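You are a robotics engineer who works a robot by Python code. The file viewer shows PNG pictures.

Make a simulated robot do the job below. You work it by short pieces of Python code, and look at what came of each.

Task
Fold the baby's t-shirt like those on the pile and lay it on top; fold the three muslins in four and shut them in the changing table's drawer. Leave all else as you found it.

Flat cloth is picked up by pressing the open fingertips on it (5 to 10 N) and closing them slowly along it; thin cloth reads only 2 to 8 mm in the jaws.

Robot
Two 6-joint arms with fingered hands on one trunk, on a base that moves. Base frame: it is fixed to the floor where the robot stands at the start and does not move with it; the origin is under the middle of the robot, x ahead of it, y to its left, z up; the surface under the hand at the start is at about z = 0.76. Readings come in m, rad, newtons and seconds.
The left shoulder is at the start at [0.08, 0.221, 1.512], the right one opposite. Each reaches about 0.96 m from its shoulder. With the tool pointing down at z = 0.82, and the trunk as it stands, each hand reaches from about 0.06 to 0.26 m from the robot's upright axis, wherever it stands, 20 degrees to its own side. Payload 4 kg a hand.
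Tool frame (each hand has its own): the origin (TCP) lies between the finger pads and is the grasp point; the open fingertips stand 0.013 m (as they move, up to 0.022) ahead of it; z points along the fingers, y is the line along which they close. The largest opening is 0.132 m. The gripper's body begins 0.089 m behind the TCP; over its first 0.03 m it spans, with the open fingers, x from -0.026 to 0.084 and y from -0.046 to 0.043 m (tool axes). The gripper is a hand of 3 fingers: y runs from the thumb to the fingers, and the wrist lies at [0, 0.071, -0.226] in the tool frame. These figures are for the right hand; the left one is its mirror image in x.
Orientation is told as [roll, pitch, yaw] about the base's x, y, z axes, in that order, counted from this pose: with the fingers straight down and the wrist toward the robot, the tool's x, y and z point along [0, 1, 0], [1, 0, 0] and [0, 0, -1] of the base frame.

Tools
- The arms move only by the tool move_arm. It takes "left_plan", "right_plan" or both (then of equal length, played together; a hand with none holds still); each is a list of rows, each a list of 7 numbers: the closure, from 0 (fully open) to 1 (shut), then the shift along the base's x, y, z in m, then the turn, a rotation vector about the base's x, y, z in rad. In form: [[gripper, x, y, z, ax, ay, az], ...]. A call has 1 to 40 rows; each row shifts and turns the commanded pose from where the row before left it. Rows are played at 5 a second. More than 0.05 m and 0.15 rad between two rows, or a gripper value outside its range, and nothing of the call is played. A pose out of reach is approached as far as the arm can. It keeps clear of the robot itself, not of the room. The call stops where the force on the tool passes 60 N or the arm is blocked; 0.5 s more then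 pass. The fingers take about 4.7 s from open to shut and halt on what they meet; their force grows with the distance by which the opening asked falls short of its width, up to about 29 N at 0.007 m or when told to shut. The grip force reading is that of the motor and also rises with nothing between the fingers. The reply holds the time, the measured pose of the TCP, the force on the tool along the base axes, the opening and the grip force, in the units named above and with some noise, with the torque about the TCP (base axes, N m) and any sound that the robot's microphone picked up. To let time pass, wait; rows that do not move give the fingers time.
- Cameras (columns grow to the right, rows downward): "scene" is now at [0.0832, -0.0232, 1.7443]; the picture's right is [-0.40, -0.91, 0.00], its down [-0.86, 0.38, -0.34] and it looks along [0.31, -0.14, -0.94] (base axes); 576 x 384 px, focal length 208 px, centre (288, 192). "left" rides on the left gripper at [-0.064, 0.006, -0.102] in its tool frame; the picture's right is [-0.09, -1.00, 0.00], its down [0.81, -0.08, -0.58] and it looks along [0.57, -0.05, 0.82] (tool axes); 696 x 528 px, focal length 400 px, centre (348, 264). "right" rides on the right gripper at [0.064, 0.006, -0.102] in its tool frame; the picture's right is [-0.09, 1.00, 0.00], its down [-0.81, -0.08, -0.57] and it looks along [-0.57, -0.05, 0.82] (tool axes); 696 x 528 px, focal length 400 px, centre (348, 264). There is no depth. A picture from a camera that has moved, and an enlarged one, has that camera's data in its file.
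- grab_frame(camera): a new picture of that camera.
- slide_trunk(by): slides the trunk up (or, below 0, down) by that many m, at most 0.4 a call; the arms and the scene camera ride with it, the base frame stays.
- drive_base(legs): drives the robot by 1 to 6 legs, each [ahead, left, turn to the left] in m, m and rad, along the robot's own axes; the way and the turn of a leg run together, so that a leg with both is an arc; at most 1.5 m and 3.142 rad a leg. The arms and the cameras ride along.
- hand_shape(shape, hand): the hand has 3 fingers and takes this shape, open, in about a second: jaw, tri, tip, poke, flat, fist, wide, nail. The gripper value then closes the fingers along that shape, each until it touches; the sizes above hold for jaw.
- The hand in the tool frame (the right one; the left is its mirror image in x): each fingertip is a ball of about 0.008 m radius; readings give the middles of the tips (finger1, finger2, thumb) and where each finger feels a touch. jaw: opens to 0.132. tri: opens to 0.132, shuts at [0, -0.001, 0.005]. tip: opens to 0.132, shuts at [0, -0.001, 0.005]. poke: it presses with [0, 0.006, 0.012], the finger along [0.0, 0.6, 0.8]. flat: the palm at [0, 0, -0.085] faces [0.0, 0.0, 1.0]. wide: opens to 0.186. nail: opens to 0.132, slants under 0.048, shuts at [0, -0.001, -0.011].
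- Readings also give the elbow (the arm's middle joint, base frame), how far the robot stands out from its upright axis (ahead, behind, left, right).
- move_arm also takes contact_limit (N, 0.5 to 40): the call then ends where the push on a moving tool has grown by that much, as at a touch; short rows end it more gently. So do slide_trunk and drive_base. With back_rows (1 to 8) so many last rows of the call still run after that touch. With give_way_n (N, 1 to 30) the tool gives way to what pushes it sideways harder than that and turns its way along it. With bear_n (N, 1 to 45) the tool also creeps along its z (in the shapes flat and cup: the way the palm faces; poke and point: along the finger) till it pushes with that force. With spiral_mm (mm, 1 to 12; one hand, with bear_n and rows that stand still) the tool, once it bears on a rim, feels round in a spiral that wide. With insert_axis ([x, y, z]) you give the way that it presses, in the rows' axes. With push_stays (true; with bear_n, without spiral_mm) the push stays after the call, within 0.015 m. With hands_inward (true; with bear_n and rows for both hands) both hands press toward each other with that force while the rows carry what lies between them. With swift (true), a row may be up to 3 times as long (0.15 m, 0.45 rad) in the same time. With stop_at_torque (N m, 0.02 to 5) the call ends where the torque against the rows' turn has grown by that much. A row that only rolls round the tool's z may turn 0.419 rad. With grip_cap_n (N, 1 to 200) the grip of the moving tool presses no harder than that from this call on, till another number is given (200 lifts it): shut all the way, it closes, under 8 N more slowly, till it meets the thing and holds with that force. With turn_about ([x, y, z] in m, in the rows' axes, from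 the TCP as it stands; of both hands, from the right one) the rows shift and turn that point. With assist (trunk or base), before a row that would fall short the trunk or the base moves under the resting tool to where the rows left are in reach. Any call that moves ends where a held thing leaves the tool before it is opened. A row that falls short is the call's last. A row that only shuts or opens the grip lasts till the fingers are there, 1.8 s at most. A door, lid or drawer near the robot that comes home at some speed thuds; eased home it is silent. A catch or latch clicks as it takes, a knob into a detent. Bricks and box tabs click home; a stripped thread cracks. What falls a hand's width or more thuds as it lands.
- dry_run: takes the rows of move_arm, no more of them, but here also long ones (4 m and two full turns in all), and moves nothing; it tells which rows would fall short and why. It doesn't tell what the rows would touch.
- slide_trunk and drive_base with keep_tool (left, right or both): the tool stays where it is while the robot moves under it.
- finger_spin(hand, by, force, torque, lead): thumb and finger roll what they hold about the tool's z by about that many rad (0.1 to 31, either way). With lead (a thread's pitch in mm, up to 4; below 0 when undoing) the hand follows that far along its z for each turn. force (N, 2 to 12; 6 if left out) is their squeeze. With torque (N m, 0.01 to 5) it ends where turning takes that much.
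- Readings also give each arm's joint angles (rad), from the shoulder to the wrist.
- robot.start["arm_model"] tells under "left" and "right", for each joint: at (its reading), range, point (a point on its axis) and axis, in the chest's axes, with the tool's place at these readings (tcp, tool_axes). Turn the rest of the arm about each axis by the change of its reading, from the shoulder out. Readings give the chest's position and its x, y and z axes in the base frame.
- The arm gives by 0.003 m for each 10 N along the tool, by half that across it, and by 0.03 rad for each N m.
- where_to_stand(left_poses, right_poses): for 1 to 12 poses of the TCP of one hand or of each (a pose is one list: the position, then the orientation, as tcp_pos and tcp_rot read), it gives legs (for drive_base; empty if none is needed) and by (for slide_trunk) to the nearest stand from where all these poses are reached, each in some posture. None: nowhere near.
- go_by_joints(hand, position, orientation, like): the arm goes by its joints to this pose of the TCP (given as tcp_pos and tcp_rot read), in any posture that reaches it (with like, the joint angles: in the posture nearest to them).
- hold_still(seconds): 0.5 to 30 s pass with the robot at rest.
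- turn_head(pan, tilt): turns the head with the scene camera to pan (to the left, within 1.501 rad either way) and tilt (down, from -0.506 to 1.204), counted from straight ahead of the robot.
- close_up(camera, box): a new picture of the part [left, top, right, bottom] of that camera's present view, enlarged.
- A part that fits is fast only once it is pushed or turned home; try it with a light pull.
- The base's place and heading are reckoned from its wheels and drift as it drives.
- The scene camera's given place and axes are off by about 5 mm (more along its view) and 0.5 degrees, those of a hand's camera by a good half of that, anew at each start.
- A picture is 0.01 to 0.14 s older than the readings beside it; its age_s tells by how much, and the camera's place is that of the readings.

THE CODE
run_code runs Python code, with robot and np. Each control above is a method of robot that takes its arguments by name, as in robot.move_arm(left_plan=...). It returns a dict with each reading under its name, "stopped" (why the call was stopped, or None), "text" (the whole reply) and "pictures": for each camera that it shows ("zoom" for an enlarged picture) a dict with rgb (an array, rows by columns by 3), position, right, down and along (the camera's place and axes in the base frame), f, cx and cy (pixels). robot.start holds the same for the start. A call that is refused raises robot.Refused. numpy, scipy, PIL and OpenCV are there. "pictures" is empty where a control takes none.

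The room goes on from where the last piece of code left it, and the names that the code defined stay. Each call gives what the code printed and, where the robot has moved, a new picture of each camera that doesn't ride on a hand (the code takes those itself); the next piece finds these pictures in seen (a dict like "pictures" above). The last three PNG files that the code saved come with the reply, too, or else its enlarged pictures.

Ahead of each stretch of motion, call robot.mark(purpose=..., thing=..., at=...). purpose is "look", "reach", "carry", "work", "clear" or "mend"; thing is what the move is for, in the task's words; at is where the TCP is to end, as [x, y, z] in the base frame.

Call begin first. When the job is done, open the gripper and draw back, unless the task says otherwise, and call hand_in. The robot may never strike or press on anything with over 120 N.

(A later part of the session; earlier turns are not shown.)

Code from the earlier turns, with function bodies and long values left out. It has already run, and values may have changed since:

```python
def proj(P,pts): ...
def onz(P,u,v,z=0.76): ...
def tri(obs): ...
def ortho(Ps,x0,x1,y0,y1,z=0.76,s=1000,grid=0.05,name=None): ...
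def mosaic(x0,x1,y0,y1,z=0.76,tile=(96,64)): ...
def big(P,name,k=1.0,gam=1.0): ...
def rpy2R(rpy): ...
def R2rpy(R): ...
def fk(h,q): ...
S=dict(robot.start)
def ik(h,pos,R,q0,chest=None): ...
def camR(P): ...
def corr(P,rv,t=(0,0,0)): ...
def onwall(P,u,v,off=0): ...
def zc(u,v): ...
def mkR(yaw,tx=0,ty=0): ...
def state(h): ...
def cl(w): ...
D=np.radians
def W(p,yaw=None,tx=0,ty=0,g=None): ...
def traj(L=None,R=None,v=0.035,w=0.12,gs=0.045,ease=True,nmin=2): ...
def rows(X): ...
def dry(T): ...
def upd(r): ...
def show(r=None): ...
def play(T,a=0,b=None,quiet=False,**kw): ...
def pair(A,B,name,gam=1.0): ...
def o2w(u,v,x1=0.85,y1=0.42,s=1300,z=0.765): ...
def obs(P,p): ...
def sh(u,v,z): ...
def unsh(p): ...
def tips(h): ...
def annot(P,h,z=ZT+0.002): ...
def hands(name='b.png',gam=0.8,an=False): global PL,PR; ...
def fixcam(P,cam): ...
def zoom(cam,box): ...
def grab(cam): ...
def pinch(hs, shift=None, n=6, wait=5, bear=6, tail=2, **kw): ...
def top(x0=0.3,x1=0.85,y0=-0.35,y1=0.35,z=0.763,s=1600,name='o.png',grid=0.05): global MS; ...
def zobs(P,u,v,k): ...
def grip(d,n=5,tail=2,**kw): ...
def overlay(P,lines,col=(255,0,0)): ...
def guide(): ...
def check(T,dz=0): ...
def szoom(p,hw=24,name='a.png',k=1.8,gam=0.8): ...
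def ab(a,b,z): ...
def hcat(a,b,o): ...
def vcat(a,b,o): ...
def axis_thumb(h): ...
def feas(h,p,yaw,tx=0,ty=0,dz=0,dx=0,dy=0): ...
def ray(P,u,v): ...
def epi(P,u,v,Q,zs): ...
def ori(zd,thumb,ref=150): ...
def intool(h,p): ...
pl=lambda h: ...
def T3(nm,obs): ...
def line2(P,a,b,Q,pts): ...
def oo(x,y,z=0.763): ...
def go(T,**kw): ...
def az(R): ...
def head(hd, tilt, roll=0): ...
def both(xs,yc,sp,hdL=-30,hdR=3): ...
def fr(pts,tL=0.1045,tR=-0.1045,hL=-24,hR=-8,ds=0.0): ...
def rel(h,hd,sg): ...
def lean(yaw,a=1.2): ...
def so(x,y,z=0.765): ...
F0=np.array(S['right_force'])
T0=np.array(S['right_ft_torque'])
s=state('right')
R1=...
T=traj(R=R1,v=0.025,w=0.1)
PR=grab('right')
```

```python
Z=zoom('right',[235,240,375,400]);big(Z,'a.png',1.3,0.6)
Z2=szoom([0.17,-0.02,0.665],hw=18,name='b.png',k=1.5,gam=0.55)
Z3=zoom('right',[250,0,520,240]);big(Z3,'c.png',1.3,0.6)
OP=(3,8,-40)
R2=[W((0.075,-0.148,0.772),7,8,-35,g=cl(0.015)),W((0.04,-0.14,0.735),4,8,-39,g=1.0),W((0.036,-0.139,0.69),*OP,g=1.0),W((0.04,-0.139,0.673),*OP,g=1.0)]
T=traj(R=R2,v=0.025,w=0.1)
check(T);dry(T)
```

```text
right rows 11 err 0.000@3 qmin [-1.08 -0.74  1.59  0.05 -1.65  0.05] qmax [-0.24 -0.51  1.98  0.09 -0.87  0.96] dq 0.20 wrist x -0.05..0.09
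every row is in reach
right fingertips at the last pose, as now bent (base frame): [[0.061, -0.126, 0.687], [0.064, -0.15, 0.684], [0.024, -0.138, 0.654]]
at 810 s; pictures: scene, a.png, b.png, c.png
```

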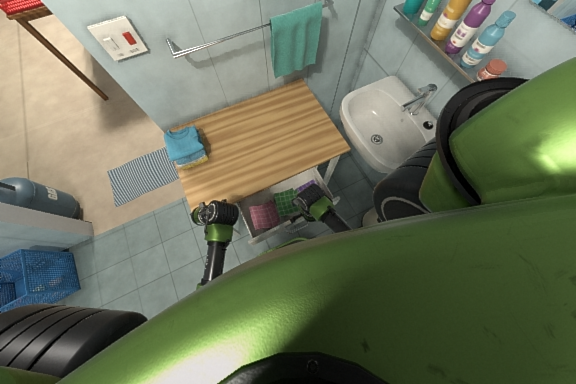

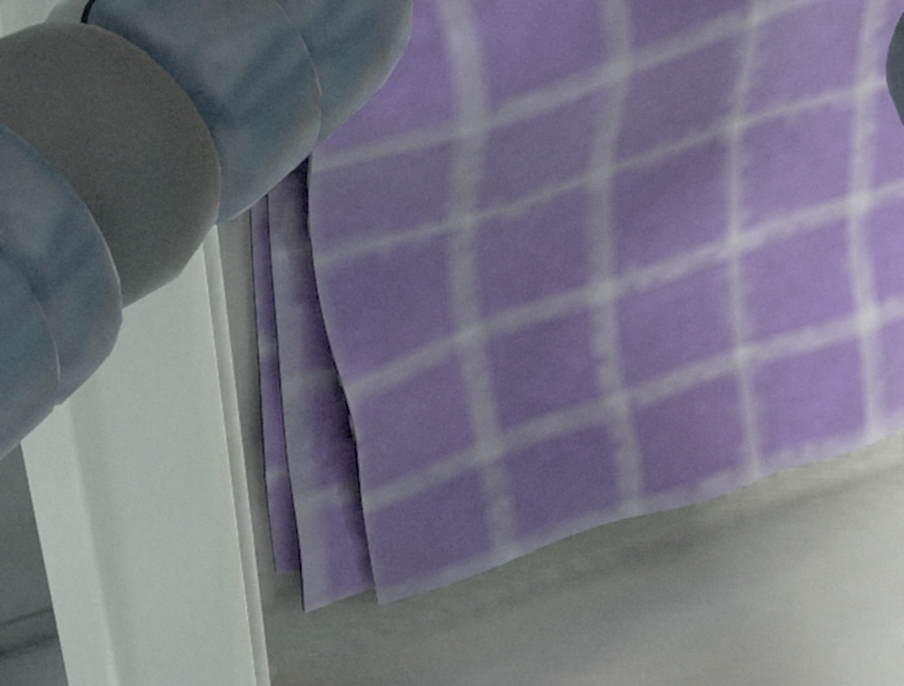

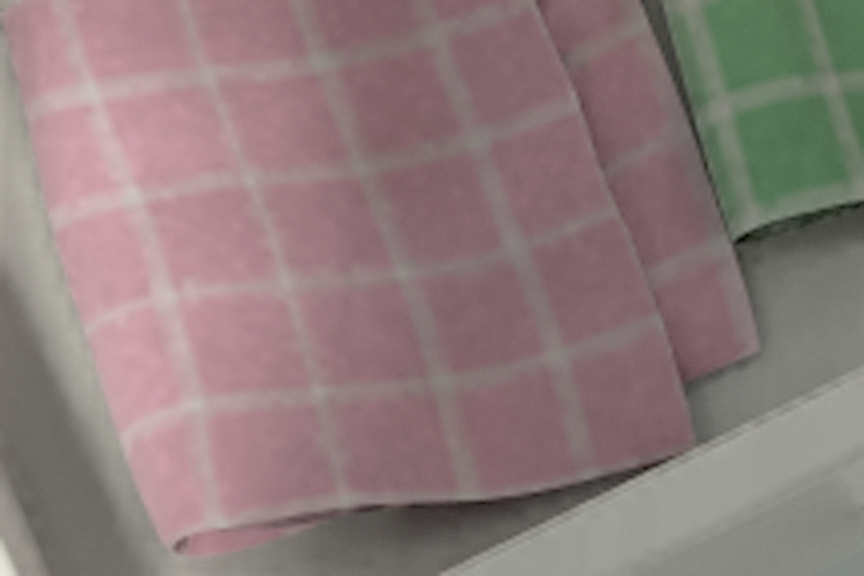

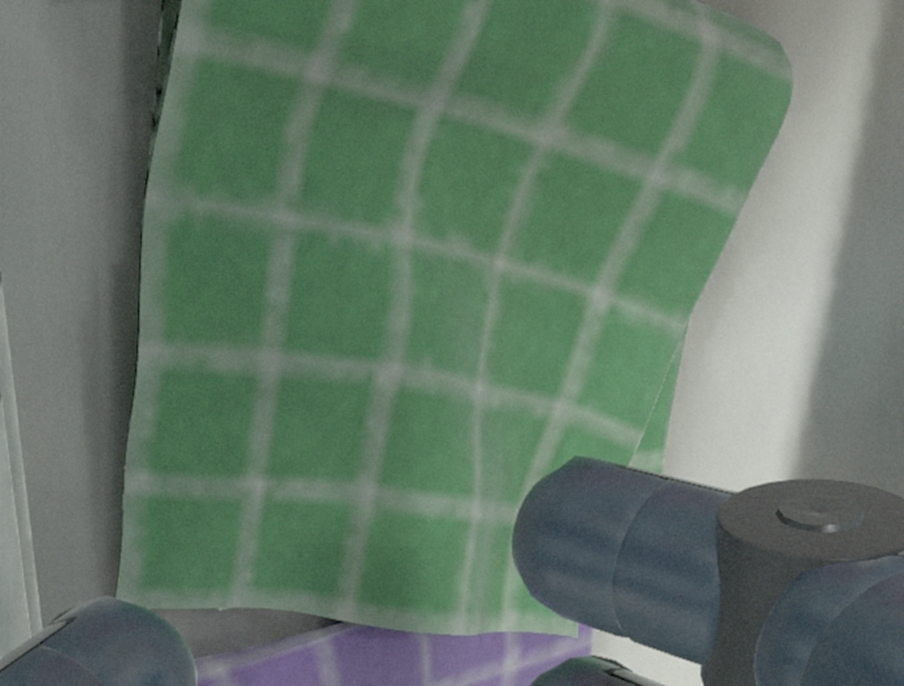

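```python
Rr=rpy2R(S['right_tcp_rot']);pc=np.array(S['right_tcp_pos'])
def tool_pt(u,v,xt):
    d=Rr.T@ray(PR,u,v);o=Rr.T@(PR['position']-pc);t=(xt-o[0])/d[0];return o+t*d
for nm,uv,xt in (('dip',(603,257),0.021),('pip',(757,343),0.022),('th1',(390,362),0.0),('th2',(212,445),0.011)):
    print(nm,tool_pt(uv[0]/1.4,uv[1]/1.4,xt).round(4))
P=grab('scene')
T3('bar bend',[so(0.068,-0.192,0.665),(PR,165/1.4,315/1.4)])
print(onz(PR,90/1.4,130/1.4,0.683).round(4),onz(*so(0.068,-0.14,0.665),0.683).round(4))
```

```text
dip [ 0.021   0.0194 -0.0122]
pip [ 0.022   0.0335 -0.0437]
th1 [ 0.     -0.023  -0.0083]
th2 [ 0.011  -0.0422 -0.0431]
bar bend [ 0.0637 -0.1874  0.6837] [0.0021 0.0021]
[ 0.0552 -0.1322  0.683 ] [ 0.0653 -0.1379  0.683 ]
at 810 s; pictures: none, as the robot has not moved
```

```python
OP=(3,7,-36)
R2=[W((0.072,-0.148,0.772),7,8,-33,g=cl(0.018)),W((0.034,-0.141,0.735),4,8,-36,g=cl(0.004)),W((0.026,-0.139,0.692),*OP,g=cl(0.002)),W((0.029,-0.139,0.672),*OP,g=cl(0.002))]
T=traj(R=R2,v=0.022,w=0.1)
check(T);dry(T)
robot.mark(purpose='reach',thing="changing table's drawer",at=[0.029,-0.139,0.672])
r=go(T,grip_cap_n=200)
print(tips('right'),S['right_elbow'])
PR=grab('right');big(PR,'b.png',1.4,0.7)
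top(0.0,0.40,-0.40,0.10,z=0.665,s=2200,name='o.png')
```

```text
right rows 11 err 0.000@2 qmin [-1.04 -0.74  1.61  0.05 -1.65  0.05] qmax [-0.24 -0.51  1.99  0.12 -0.95  0.89] dq 0.18 wrist x -0.05..0.09
every row is in reach
right fingertips at the last pose, as now bent (base frame): [[0.051, -0.126, 0.684], [0.054, -0.15, 0.681], [0.011, -0.139, 0.654]]
right rows 11 err 0.000@2 qmin [-1.04 -0.74  1.61  0.05 -1.65  0.05] qmax [-0.24 -0.51  1.99  0.12 -0.95  0.89] dq 0.18 wrist x -0.05..0.09
left [0.2485 0.1701 0.8828] yaw -95.1 tilt -0.1 -28.0 F [0.5, -0.8, 0.5] w 0.0798 gf 0.1 q [-0.5  -0.36  2.05 -0.86 -1.59 -1.04]
right [ 0.0287 -0.1391  0.6722] yaw 3.4 tilt 7.1 -36.1 F [-1.7, -0.7, 1.3] w 0.0 gf 3.2 q [-1.04 -0.64  1.61  0.12 -0.95  0.88]
[[ 0.0337 -0.1266  0.6717]
 [ 0.0342 -0.1501  0.6697]
 [ 0.0269 -0.1392  0.6689]] [-0.181, -0.388, 1.118]
at 813 s; pictures: scene, b.png, o.png
```

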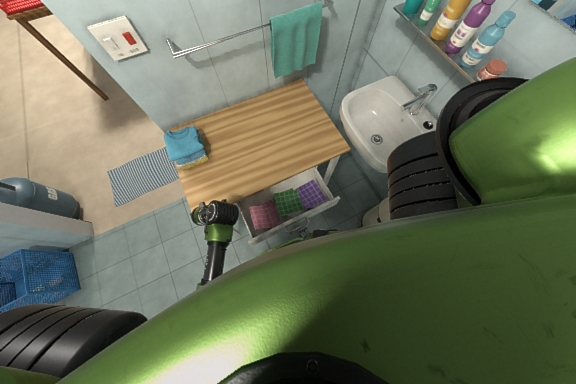

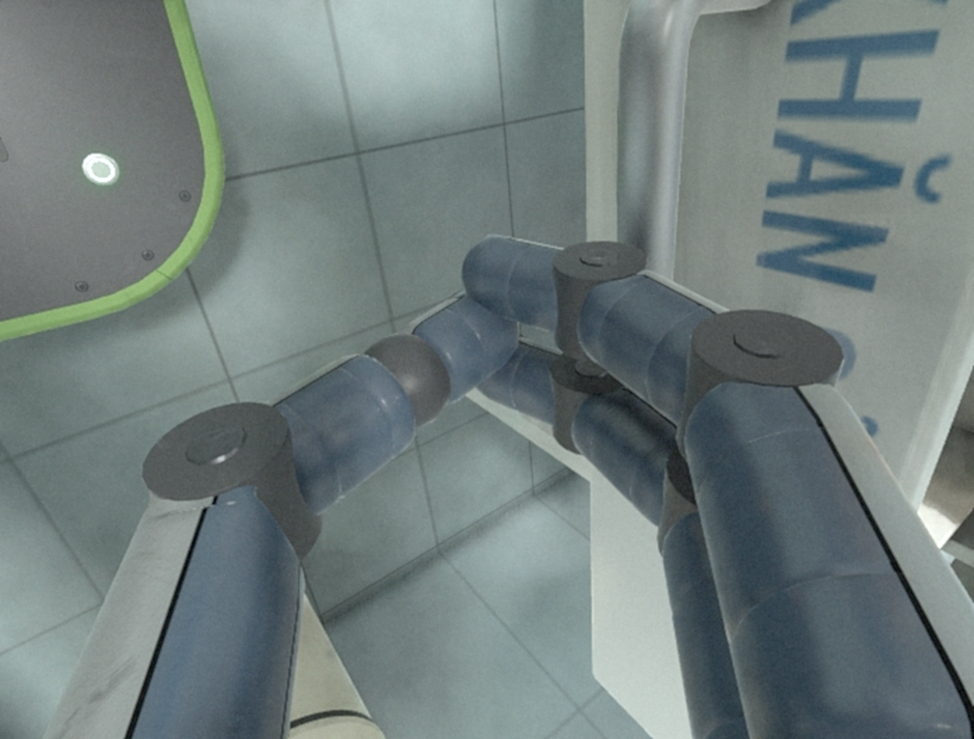

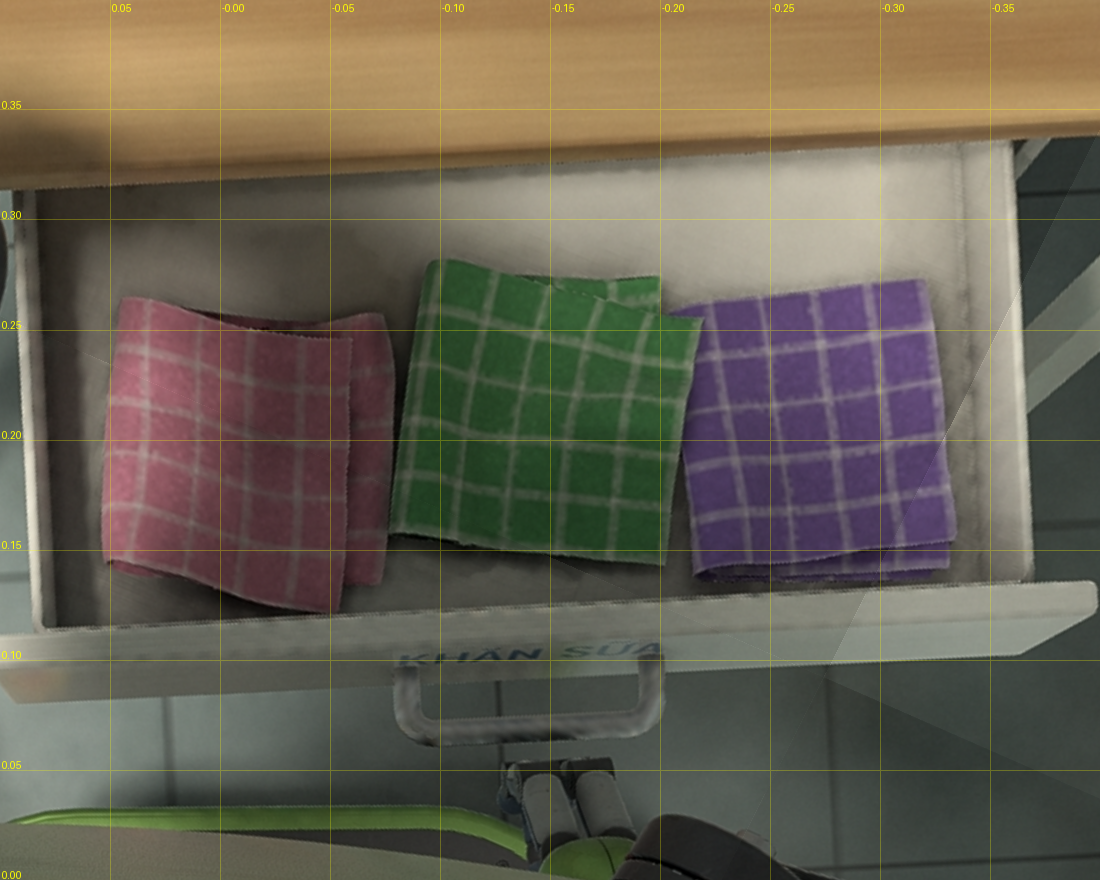

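```python
F0=np.array(S['right_force'])
def hp(x): return (x,-0.139+(x-0.029)*np.tan(D(3)),0.672)
T=traj(R=[W(hp(0.045),*OP),W(hp(0.125),*OP)],v=0.009)
robot.mark(purpose='work',thing="changing table's drawer",at=[0.241,-0.128,0.672])
r=go(T)
print(np.array(S['right_force'])-F0)
PR=grab('right');big(PR,'b.png',1.2,0.7)
top(0.0,0.40,-0.40,0.10,z=0.665,s=2200,name='o.png')
```

```text
right rows 13 err 0.000@0 qmin [-1.01 -0.64  1.55  0.11 -1.11  0.31] qmax [-0.45 -0.47  1.61  0.13 -0.95  0.85] dq 0.08 wrist x -0.05..0.05
left [0.2481 0.1702 0.883 ] yaw -95.1 tilt -0.1 -28.0 F [0.7, -0.6, 0.8] w 0.0798 gf 0.0 q [-0.5  -0.36  2.05 -0.86 -1.59 -1.04]
right [ 0.1225 -0.135   0.6724] yaw 2.7 tilt 6.5 -36.3 F [-7.8, -2.2, 4.6] w 0.0 gf 3.0 q [-0.47 -0.48  1.55  0.11 -1.1   0.34]
[-6.1 -1.5  3.3]
at 816 s; pictures: scene, b.png, o.png
```

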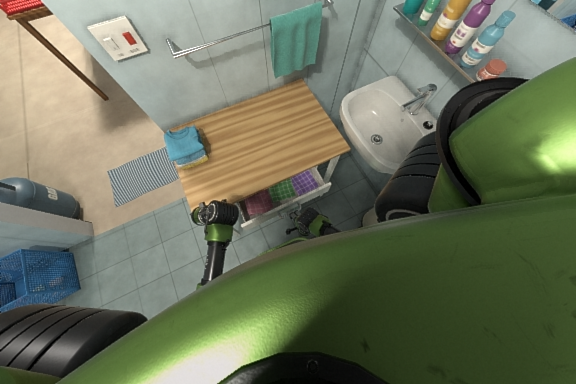

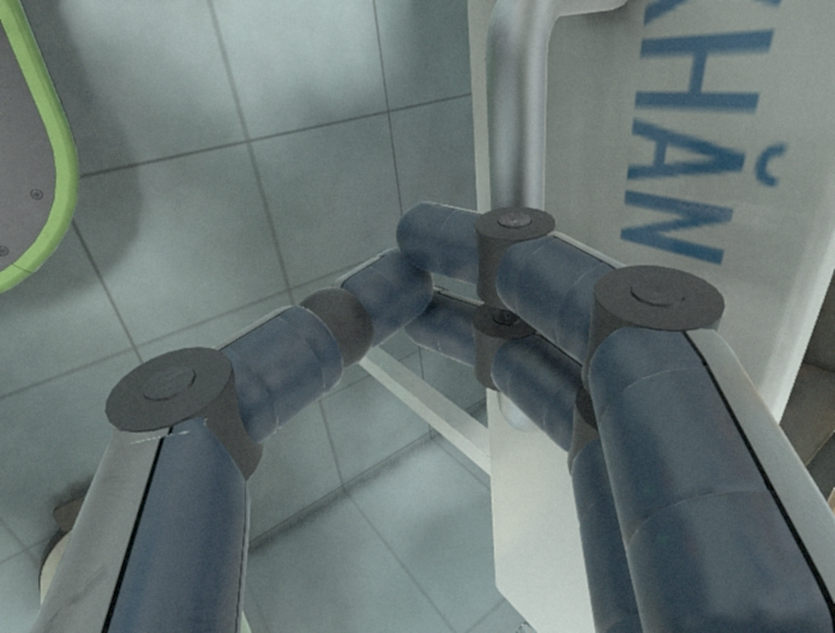

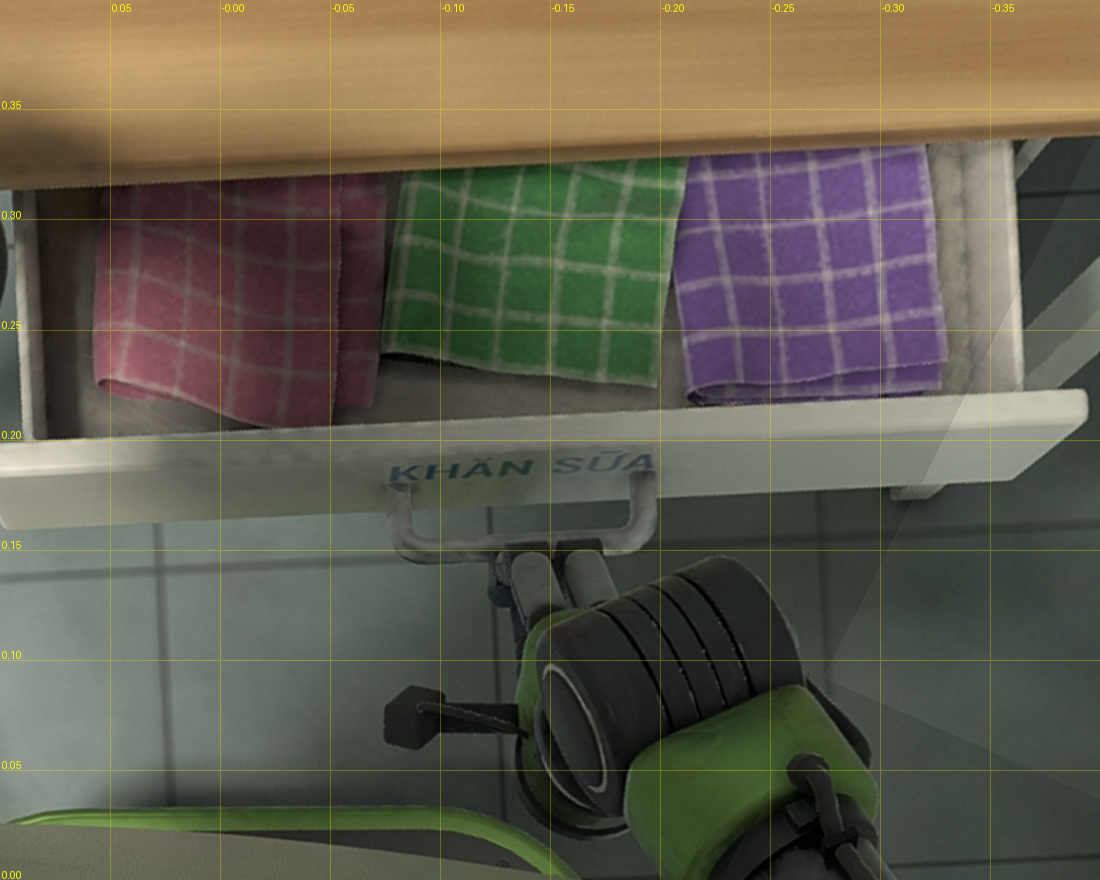

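```python
T=traj(R=[W(hp(0.220),*OP)],v=0.011)
robot.mark(purpose='work',thing="changing table's drawer",at=[0.241,-0.128,0.672])
r=go(T);print(np.array(S['right_force'])-F0)
T=traj(R=[W(hp(0.252),*OP)],v=0.003,ease=False)
r=go(T,contact_limit=8);print(np.array(S['right_force'])-F0)
print([l for l in r['text'].split('\n') if 'sound' in l.lower() or 'heard' in l.lower() or 'click' in l.lower()])
PR=grab('right');big(PR,'b.png',1.2,0.7)
top(0.1,0.45,-0.42,0.15,z=0.733,s=2000,name='o.png')
```

```text
right rows 11 err 0.000@11 qmin [-0.46 -0.47  1.4   0.1  -1.2   0.17] qmax [-0.29 -0.25  1.55  0.11 -1.1   0.33] dq 0.03 wrist x 0.05..0.15
left [0.2483 0.1702 0.8829] yaw -95.1 tilt -0.1 -28.0 F [1.0, -0.7, 0.6] w 0.0798 gf 0.0 q [-0.5  -0.36  2.05 -0.86 -1.59 -1.04]
right [ 0.2195 -0.1286  0.6723] yaw 2.8 tilt 6.9 -35.9 F [-7.6, -4.3, 3.7] w 0.0009 gf 2.8 q [-0.3  -0.26  1.41  0.1  -1.2   0.18]
[-5.9 -3.6  2.4]
right rows 11 err 0.000@11 qmin [-0.3  -0.25  1.33  0.1  -1.21  0.14] qmax [-0.27 -0.18  1.4   0.1  -1.2   0.17] dq 0.01 wrist x 0.15..0.18
STOPPED stopped in row 11 (right hand): the force on the tool changed by as much as was asked; the commanded pose now lies on the row's line, as far along as the tool got
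left [0.2483 0.1705 0.8829] yaw -95.0 tilt -0.2 -28.0 F [1.0, -0.9, 0.6] w 0.0798 gf 0.0 q [-0.5  -0.36  2.05 -0.86 -1.59 -1.04]
right [ 0.2422 -0.128   0.6725] yaw 3.0 tilt 6.9 -35.8 F [-5.9, 0.2, 2.3] w 0.0 gf 2.7 q [-0.28 -0.2   1.36  0.1  -1.21  0.15]
NOTE ['heard: thud']
[-4.2  0.9  1. ]
['heard: thud']
at 821 s; pictures: scene, b.png, o.png
```

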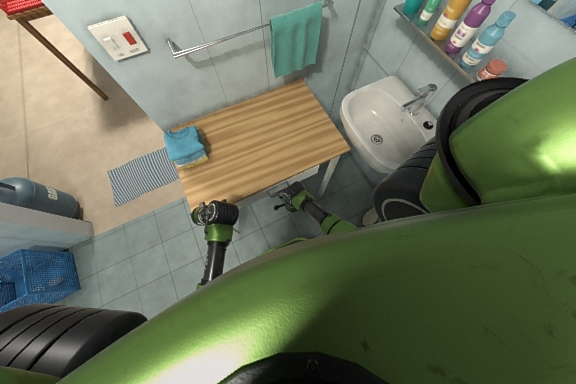

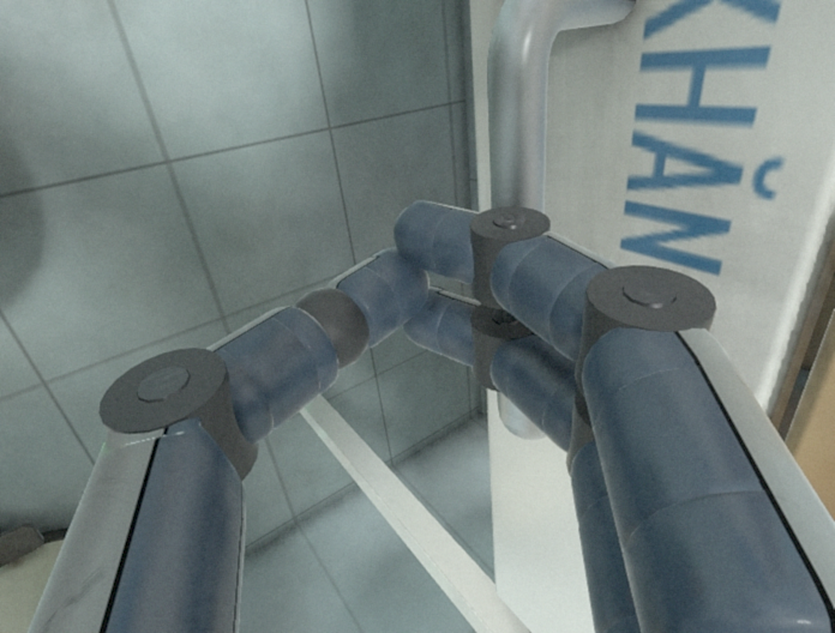

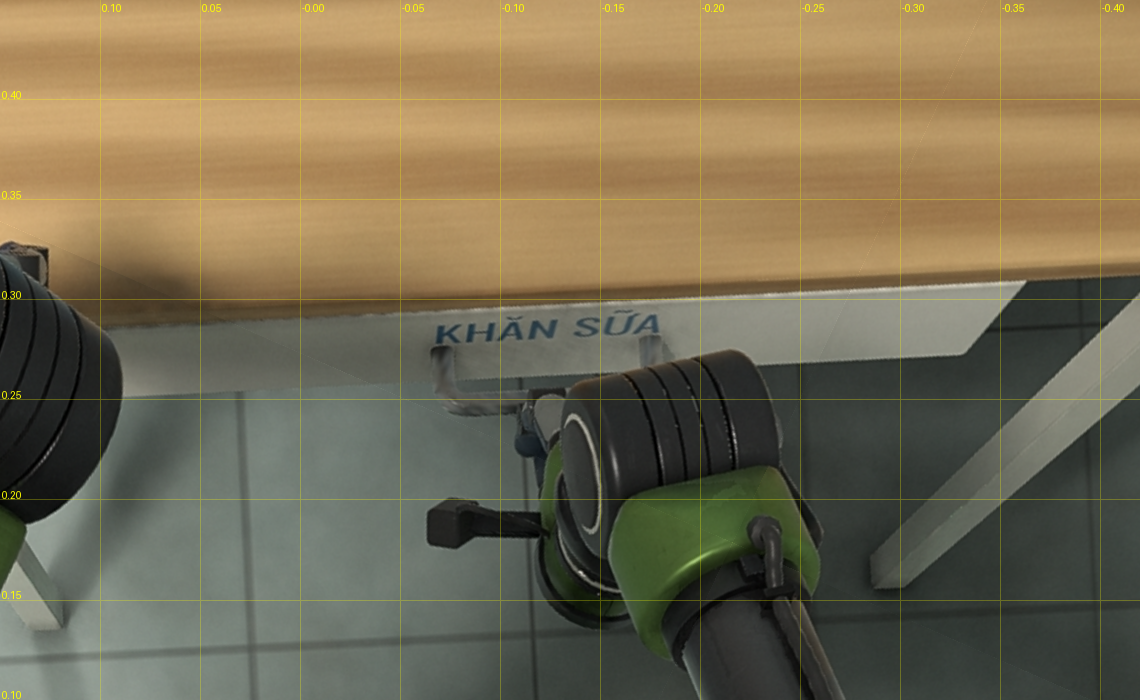

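```python
R=[W((0.205,-0.132,0.678),*OP,g=cl(0.012)),W((0.16,-0.165,0.735),3,5,-37,g=cl(0.045)),W((0.14,-0.22,0.83),3,0,-40,g=cl(0.085))]
T=traj(R=R,v=0.022,gs=0.042)
robot.mark(purpose='clear',thing="changing table's drawer",at=[0.14,-0.22,0.83])
r=go(T)
P=grab('scene');big(P,'a.png',2,0.8)
top(0.1,0.85,-0.55,0.40,z=0.76,s=1250,name='o.png')
hands('b.png')
```

```text
right rows 17 err 0.000@0 qmin [-0.3  -0.67  1.36 -0.03 -1.46  0.  ] qmax [-0.04 -0.2   2.13  0.1  -1.21  0.18] dq 0.05 wrist x 0.05..0.17
left [0.2485 0.1703 0.8828] yaw -95.1 tilt -0.1 -28.0 F [1.1, -0.9, 0.6] w 0.0798 gf 0.2 q [-0.5  -0.36  2.05 -0.86 -1.59 -1.04]
right [ 0.142  -0.2183  0.8293] yaw 3.3 tilt 0.8 -39.9 F [-0.9, -1.3, 0.2] w 0.0853 gf 0.1 q [-0.04 -0.67  2.13 -0.02 -1.46 -0.  ]
at 825 s; pictures: scene, a.png, o.png, b.png
```

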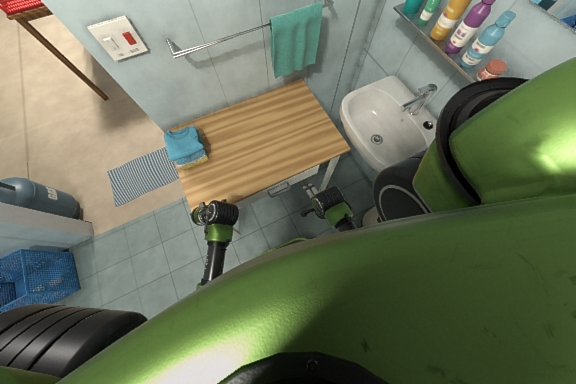

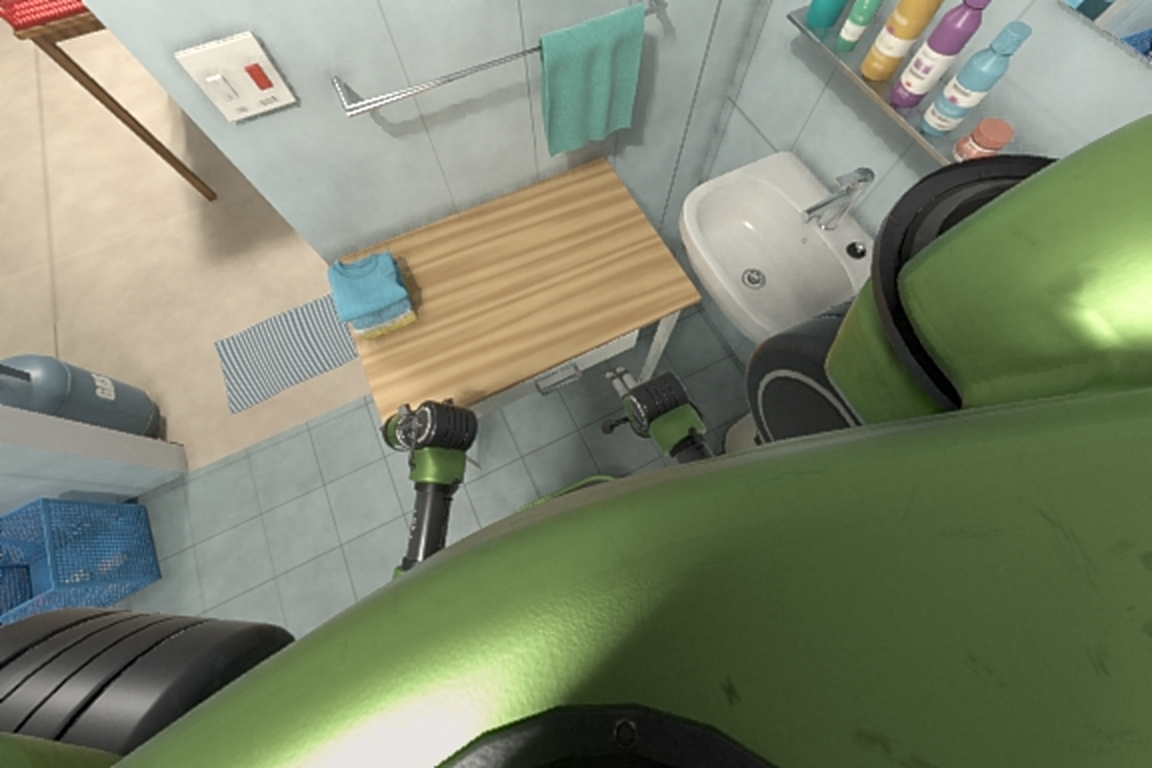

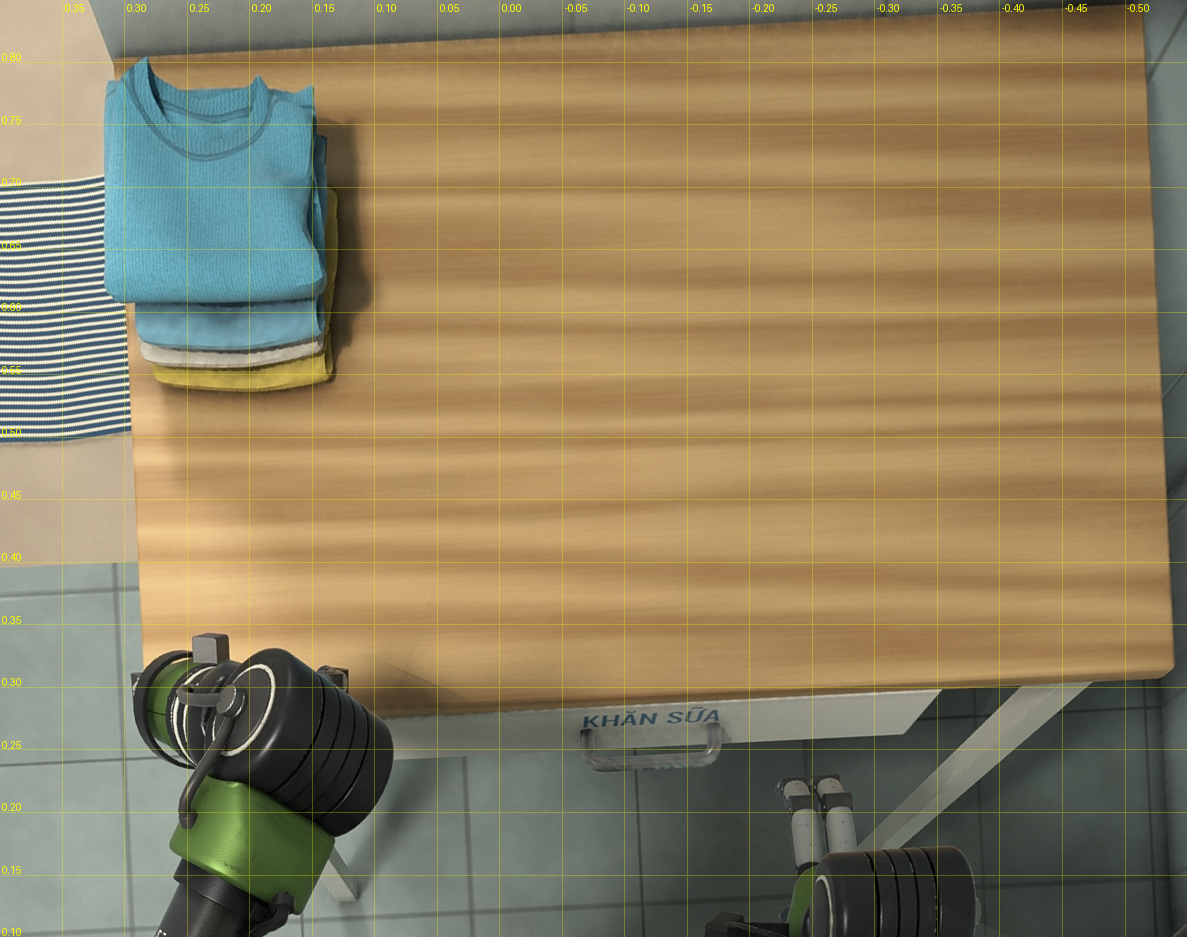

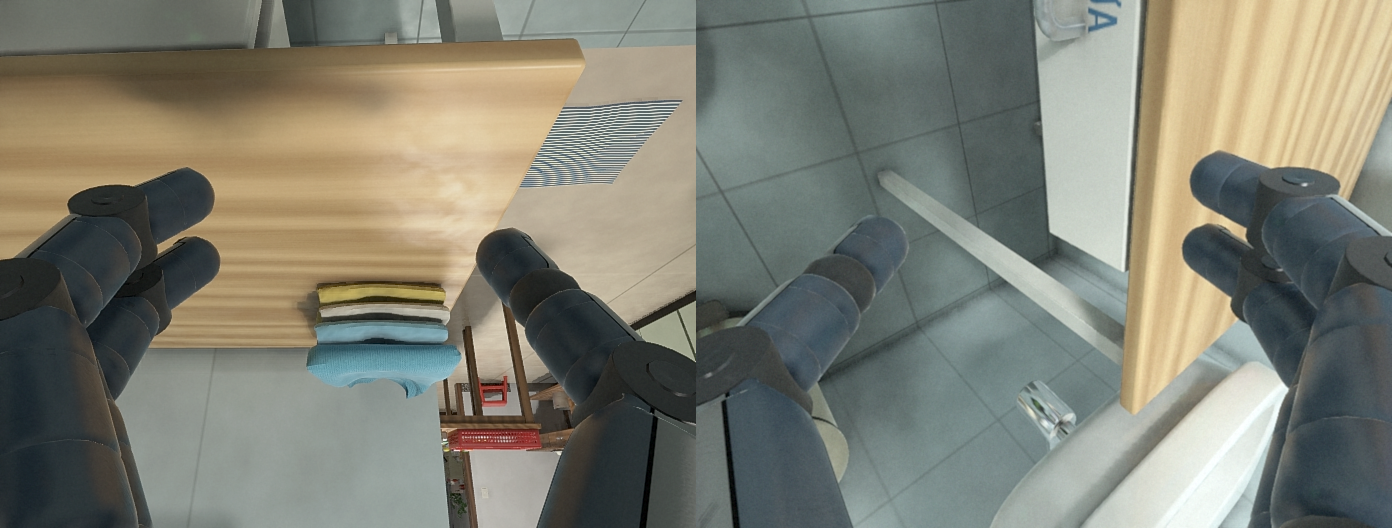

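```python
P0_=robot.start['pictures']['scene'];P=grab('scene')
pair(P0_,P,'a.png',0.8)
print('bar now',onz(*so(0.238,-0.12,0.76),0.683))
Z=szoom([0.28,-0.13,0.70],hw=45,name='b.png',k=1.6,gam=0.7)
```

```text
bar now [ 0.2648 -0.1281  0.683 ]
at 825 s; pictures: a.png, b.png
```

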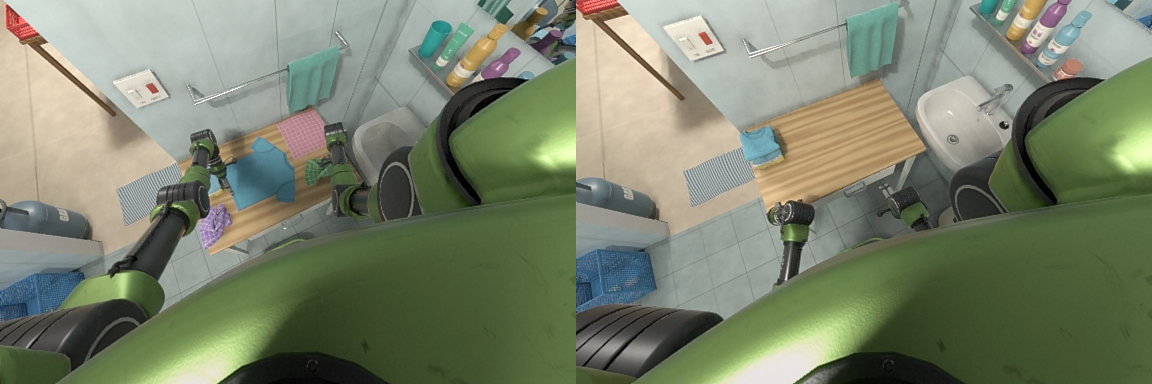

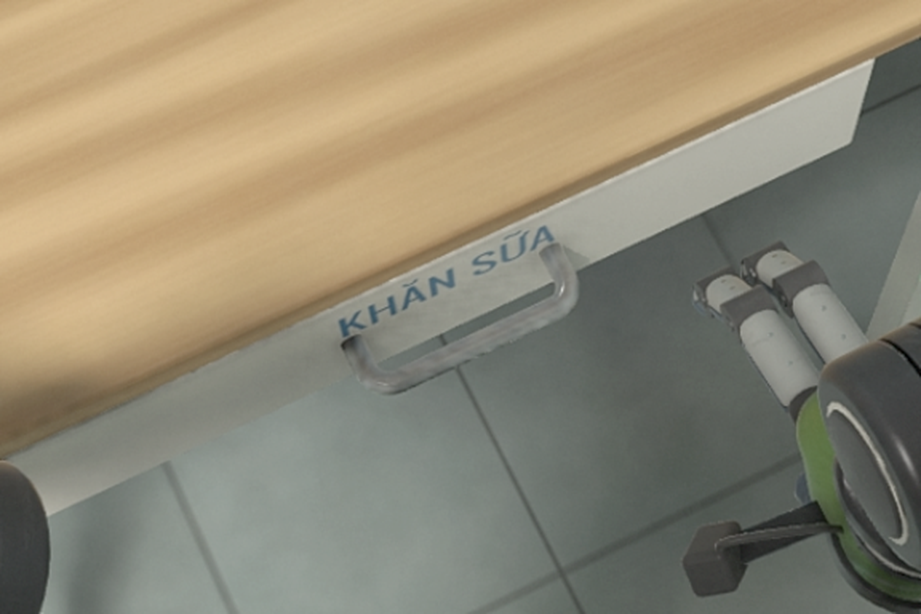

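Request:
hand_in()

```text
Handed in.
```

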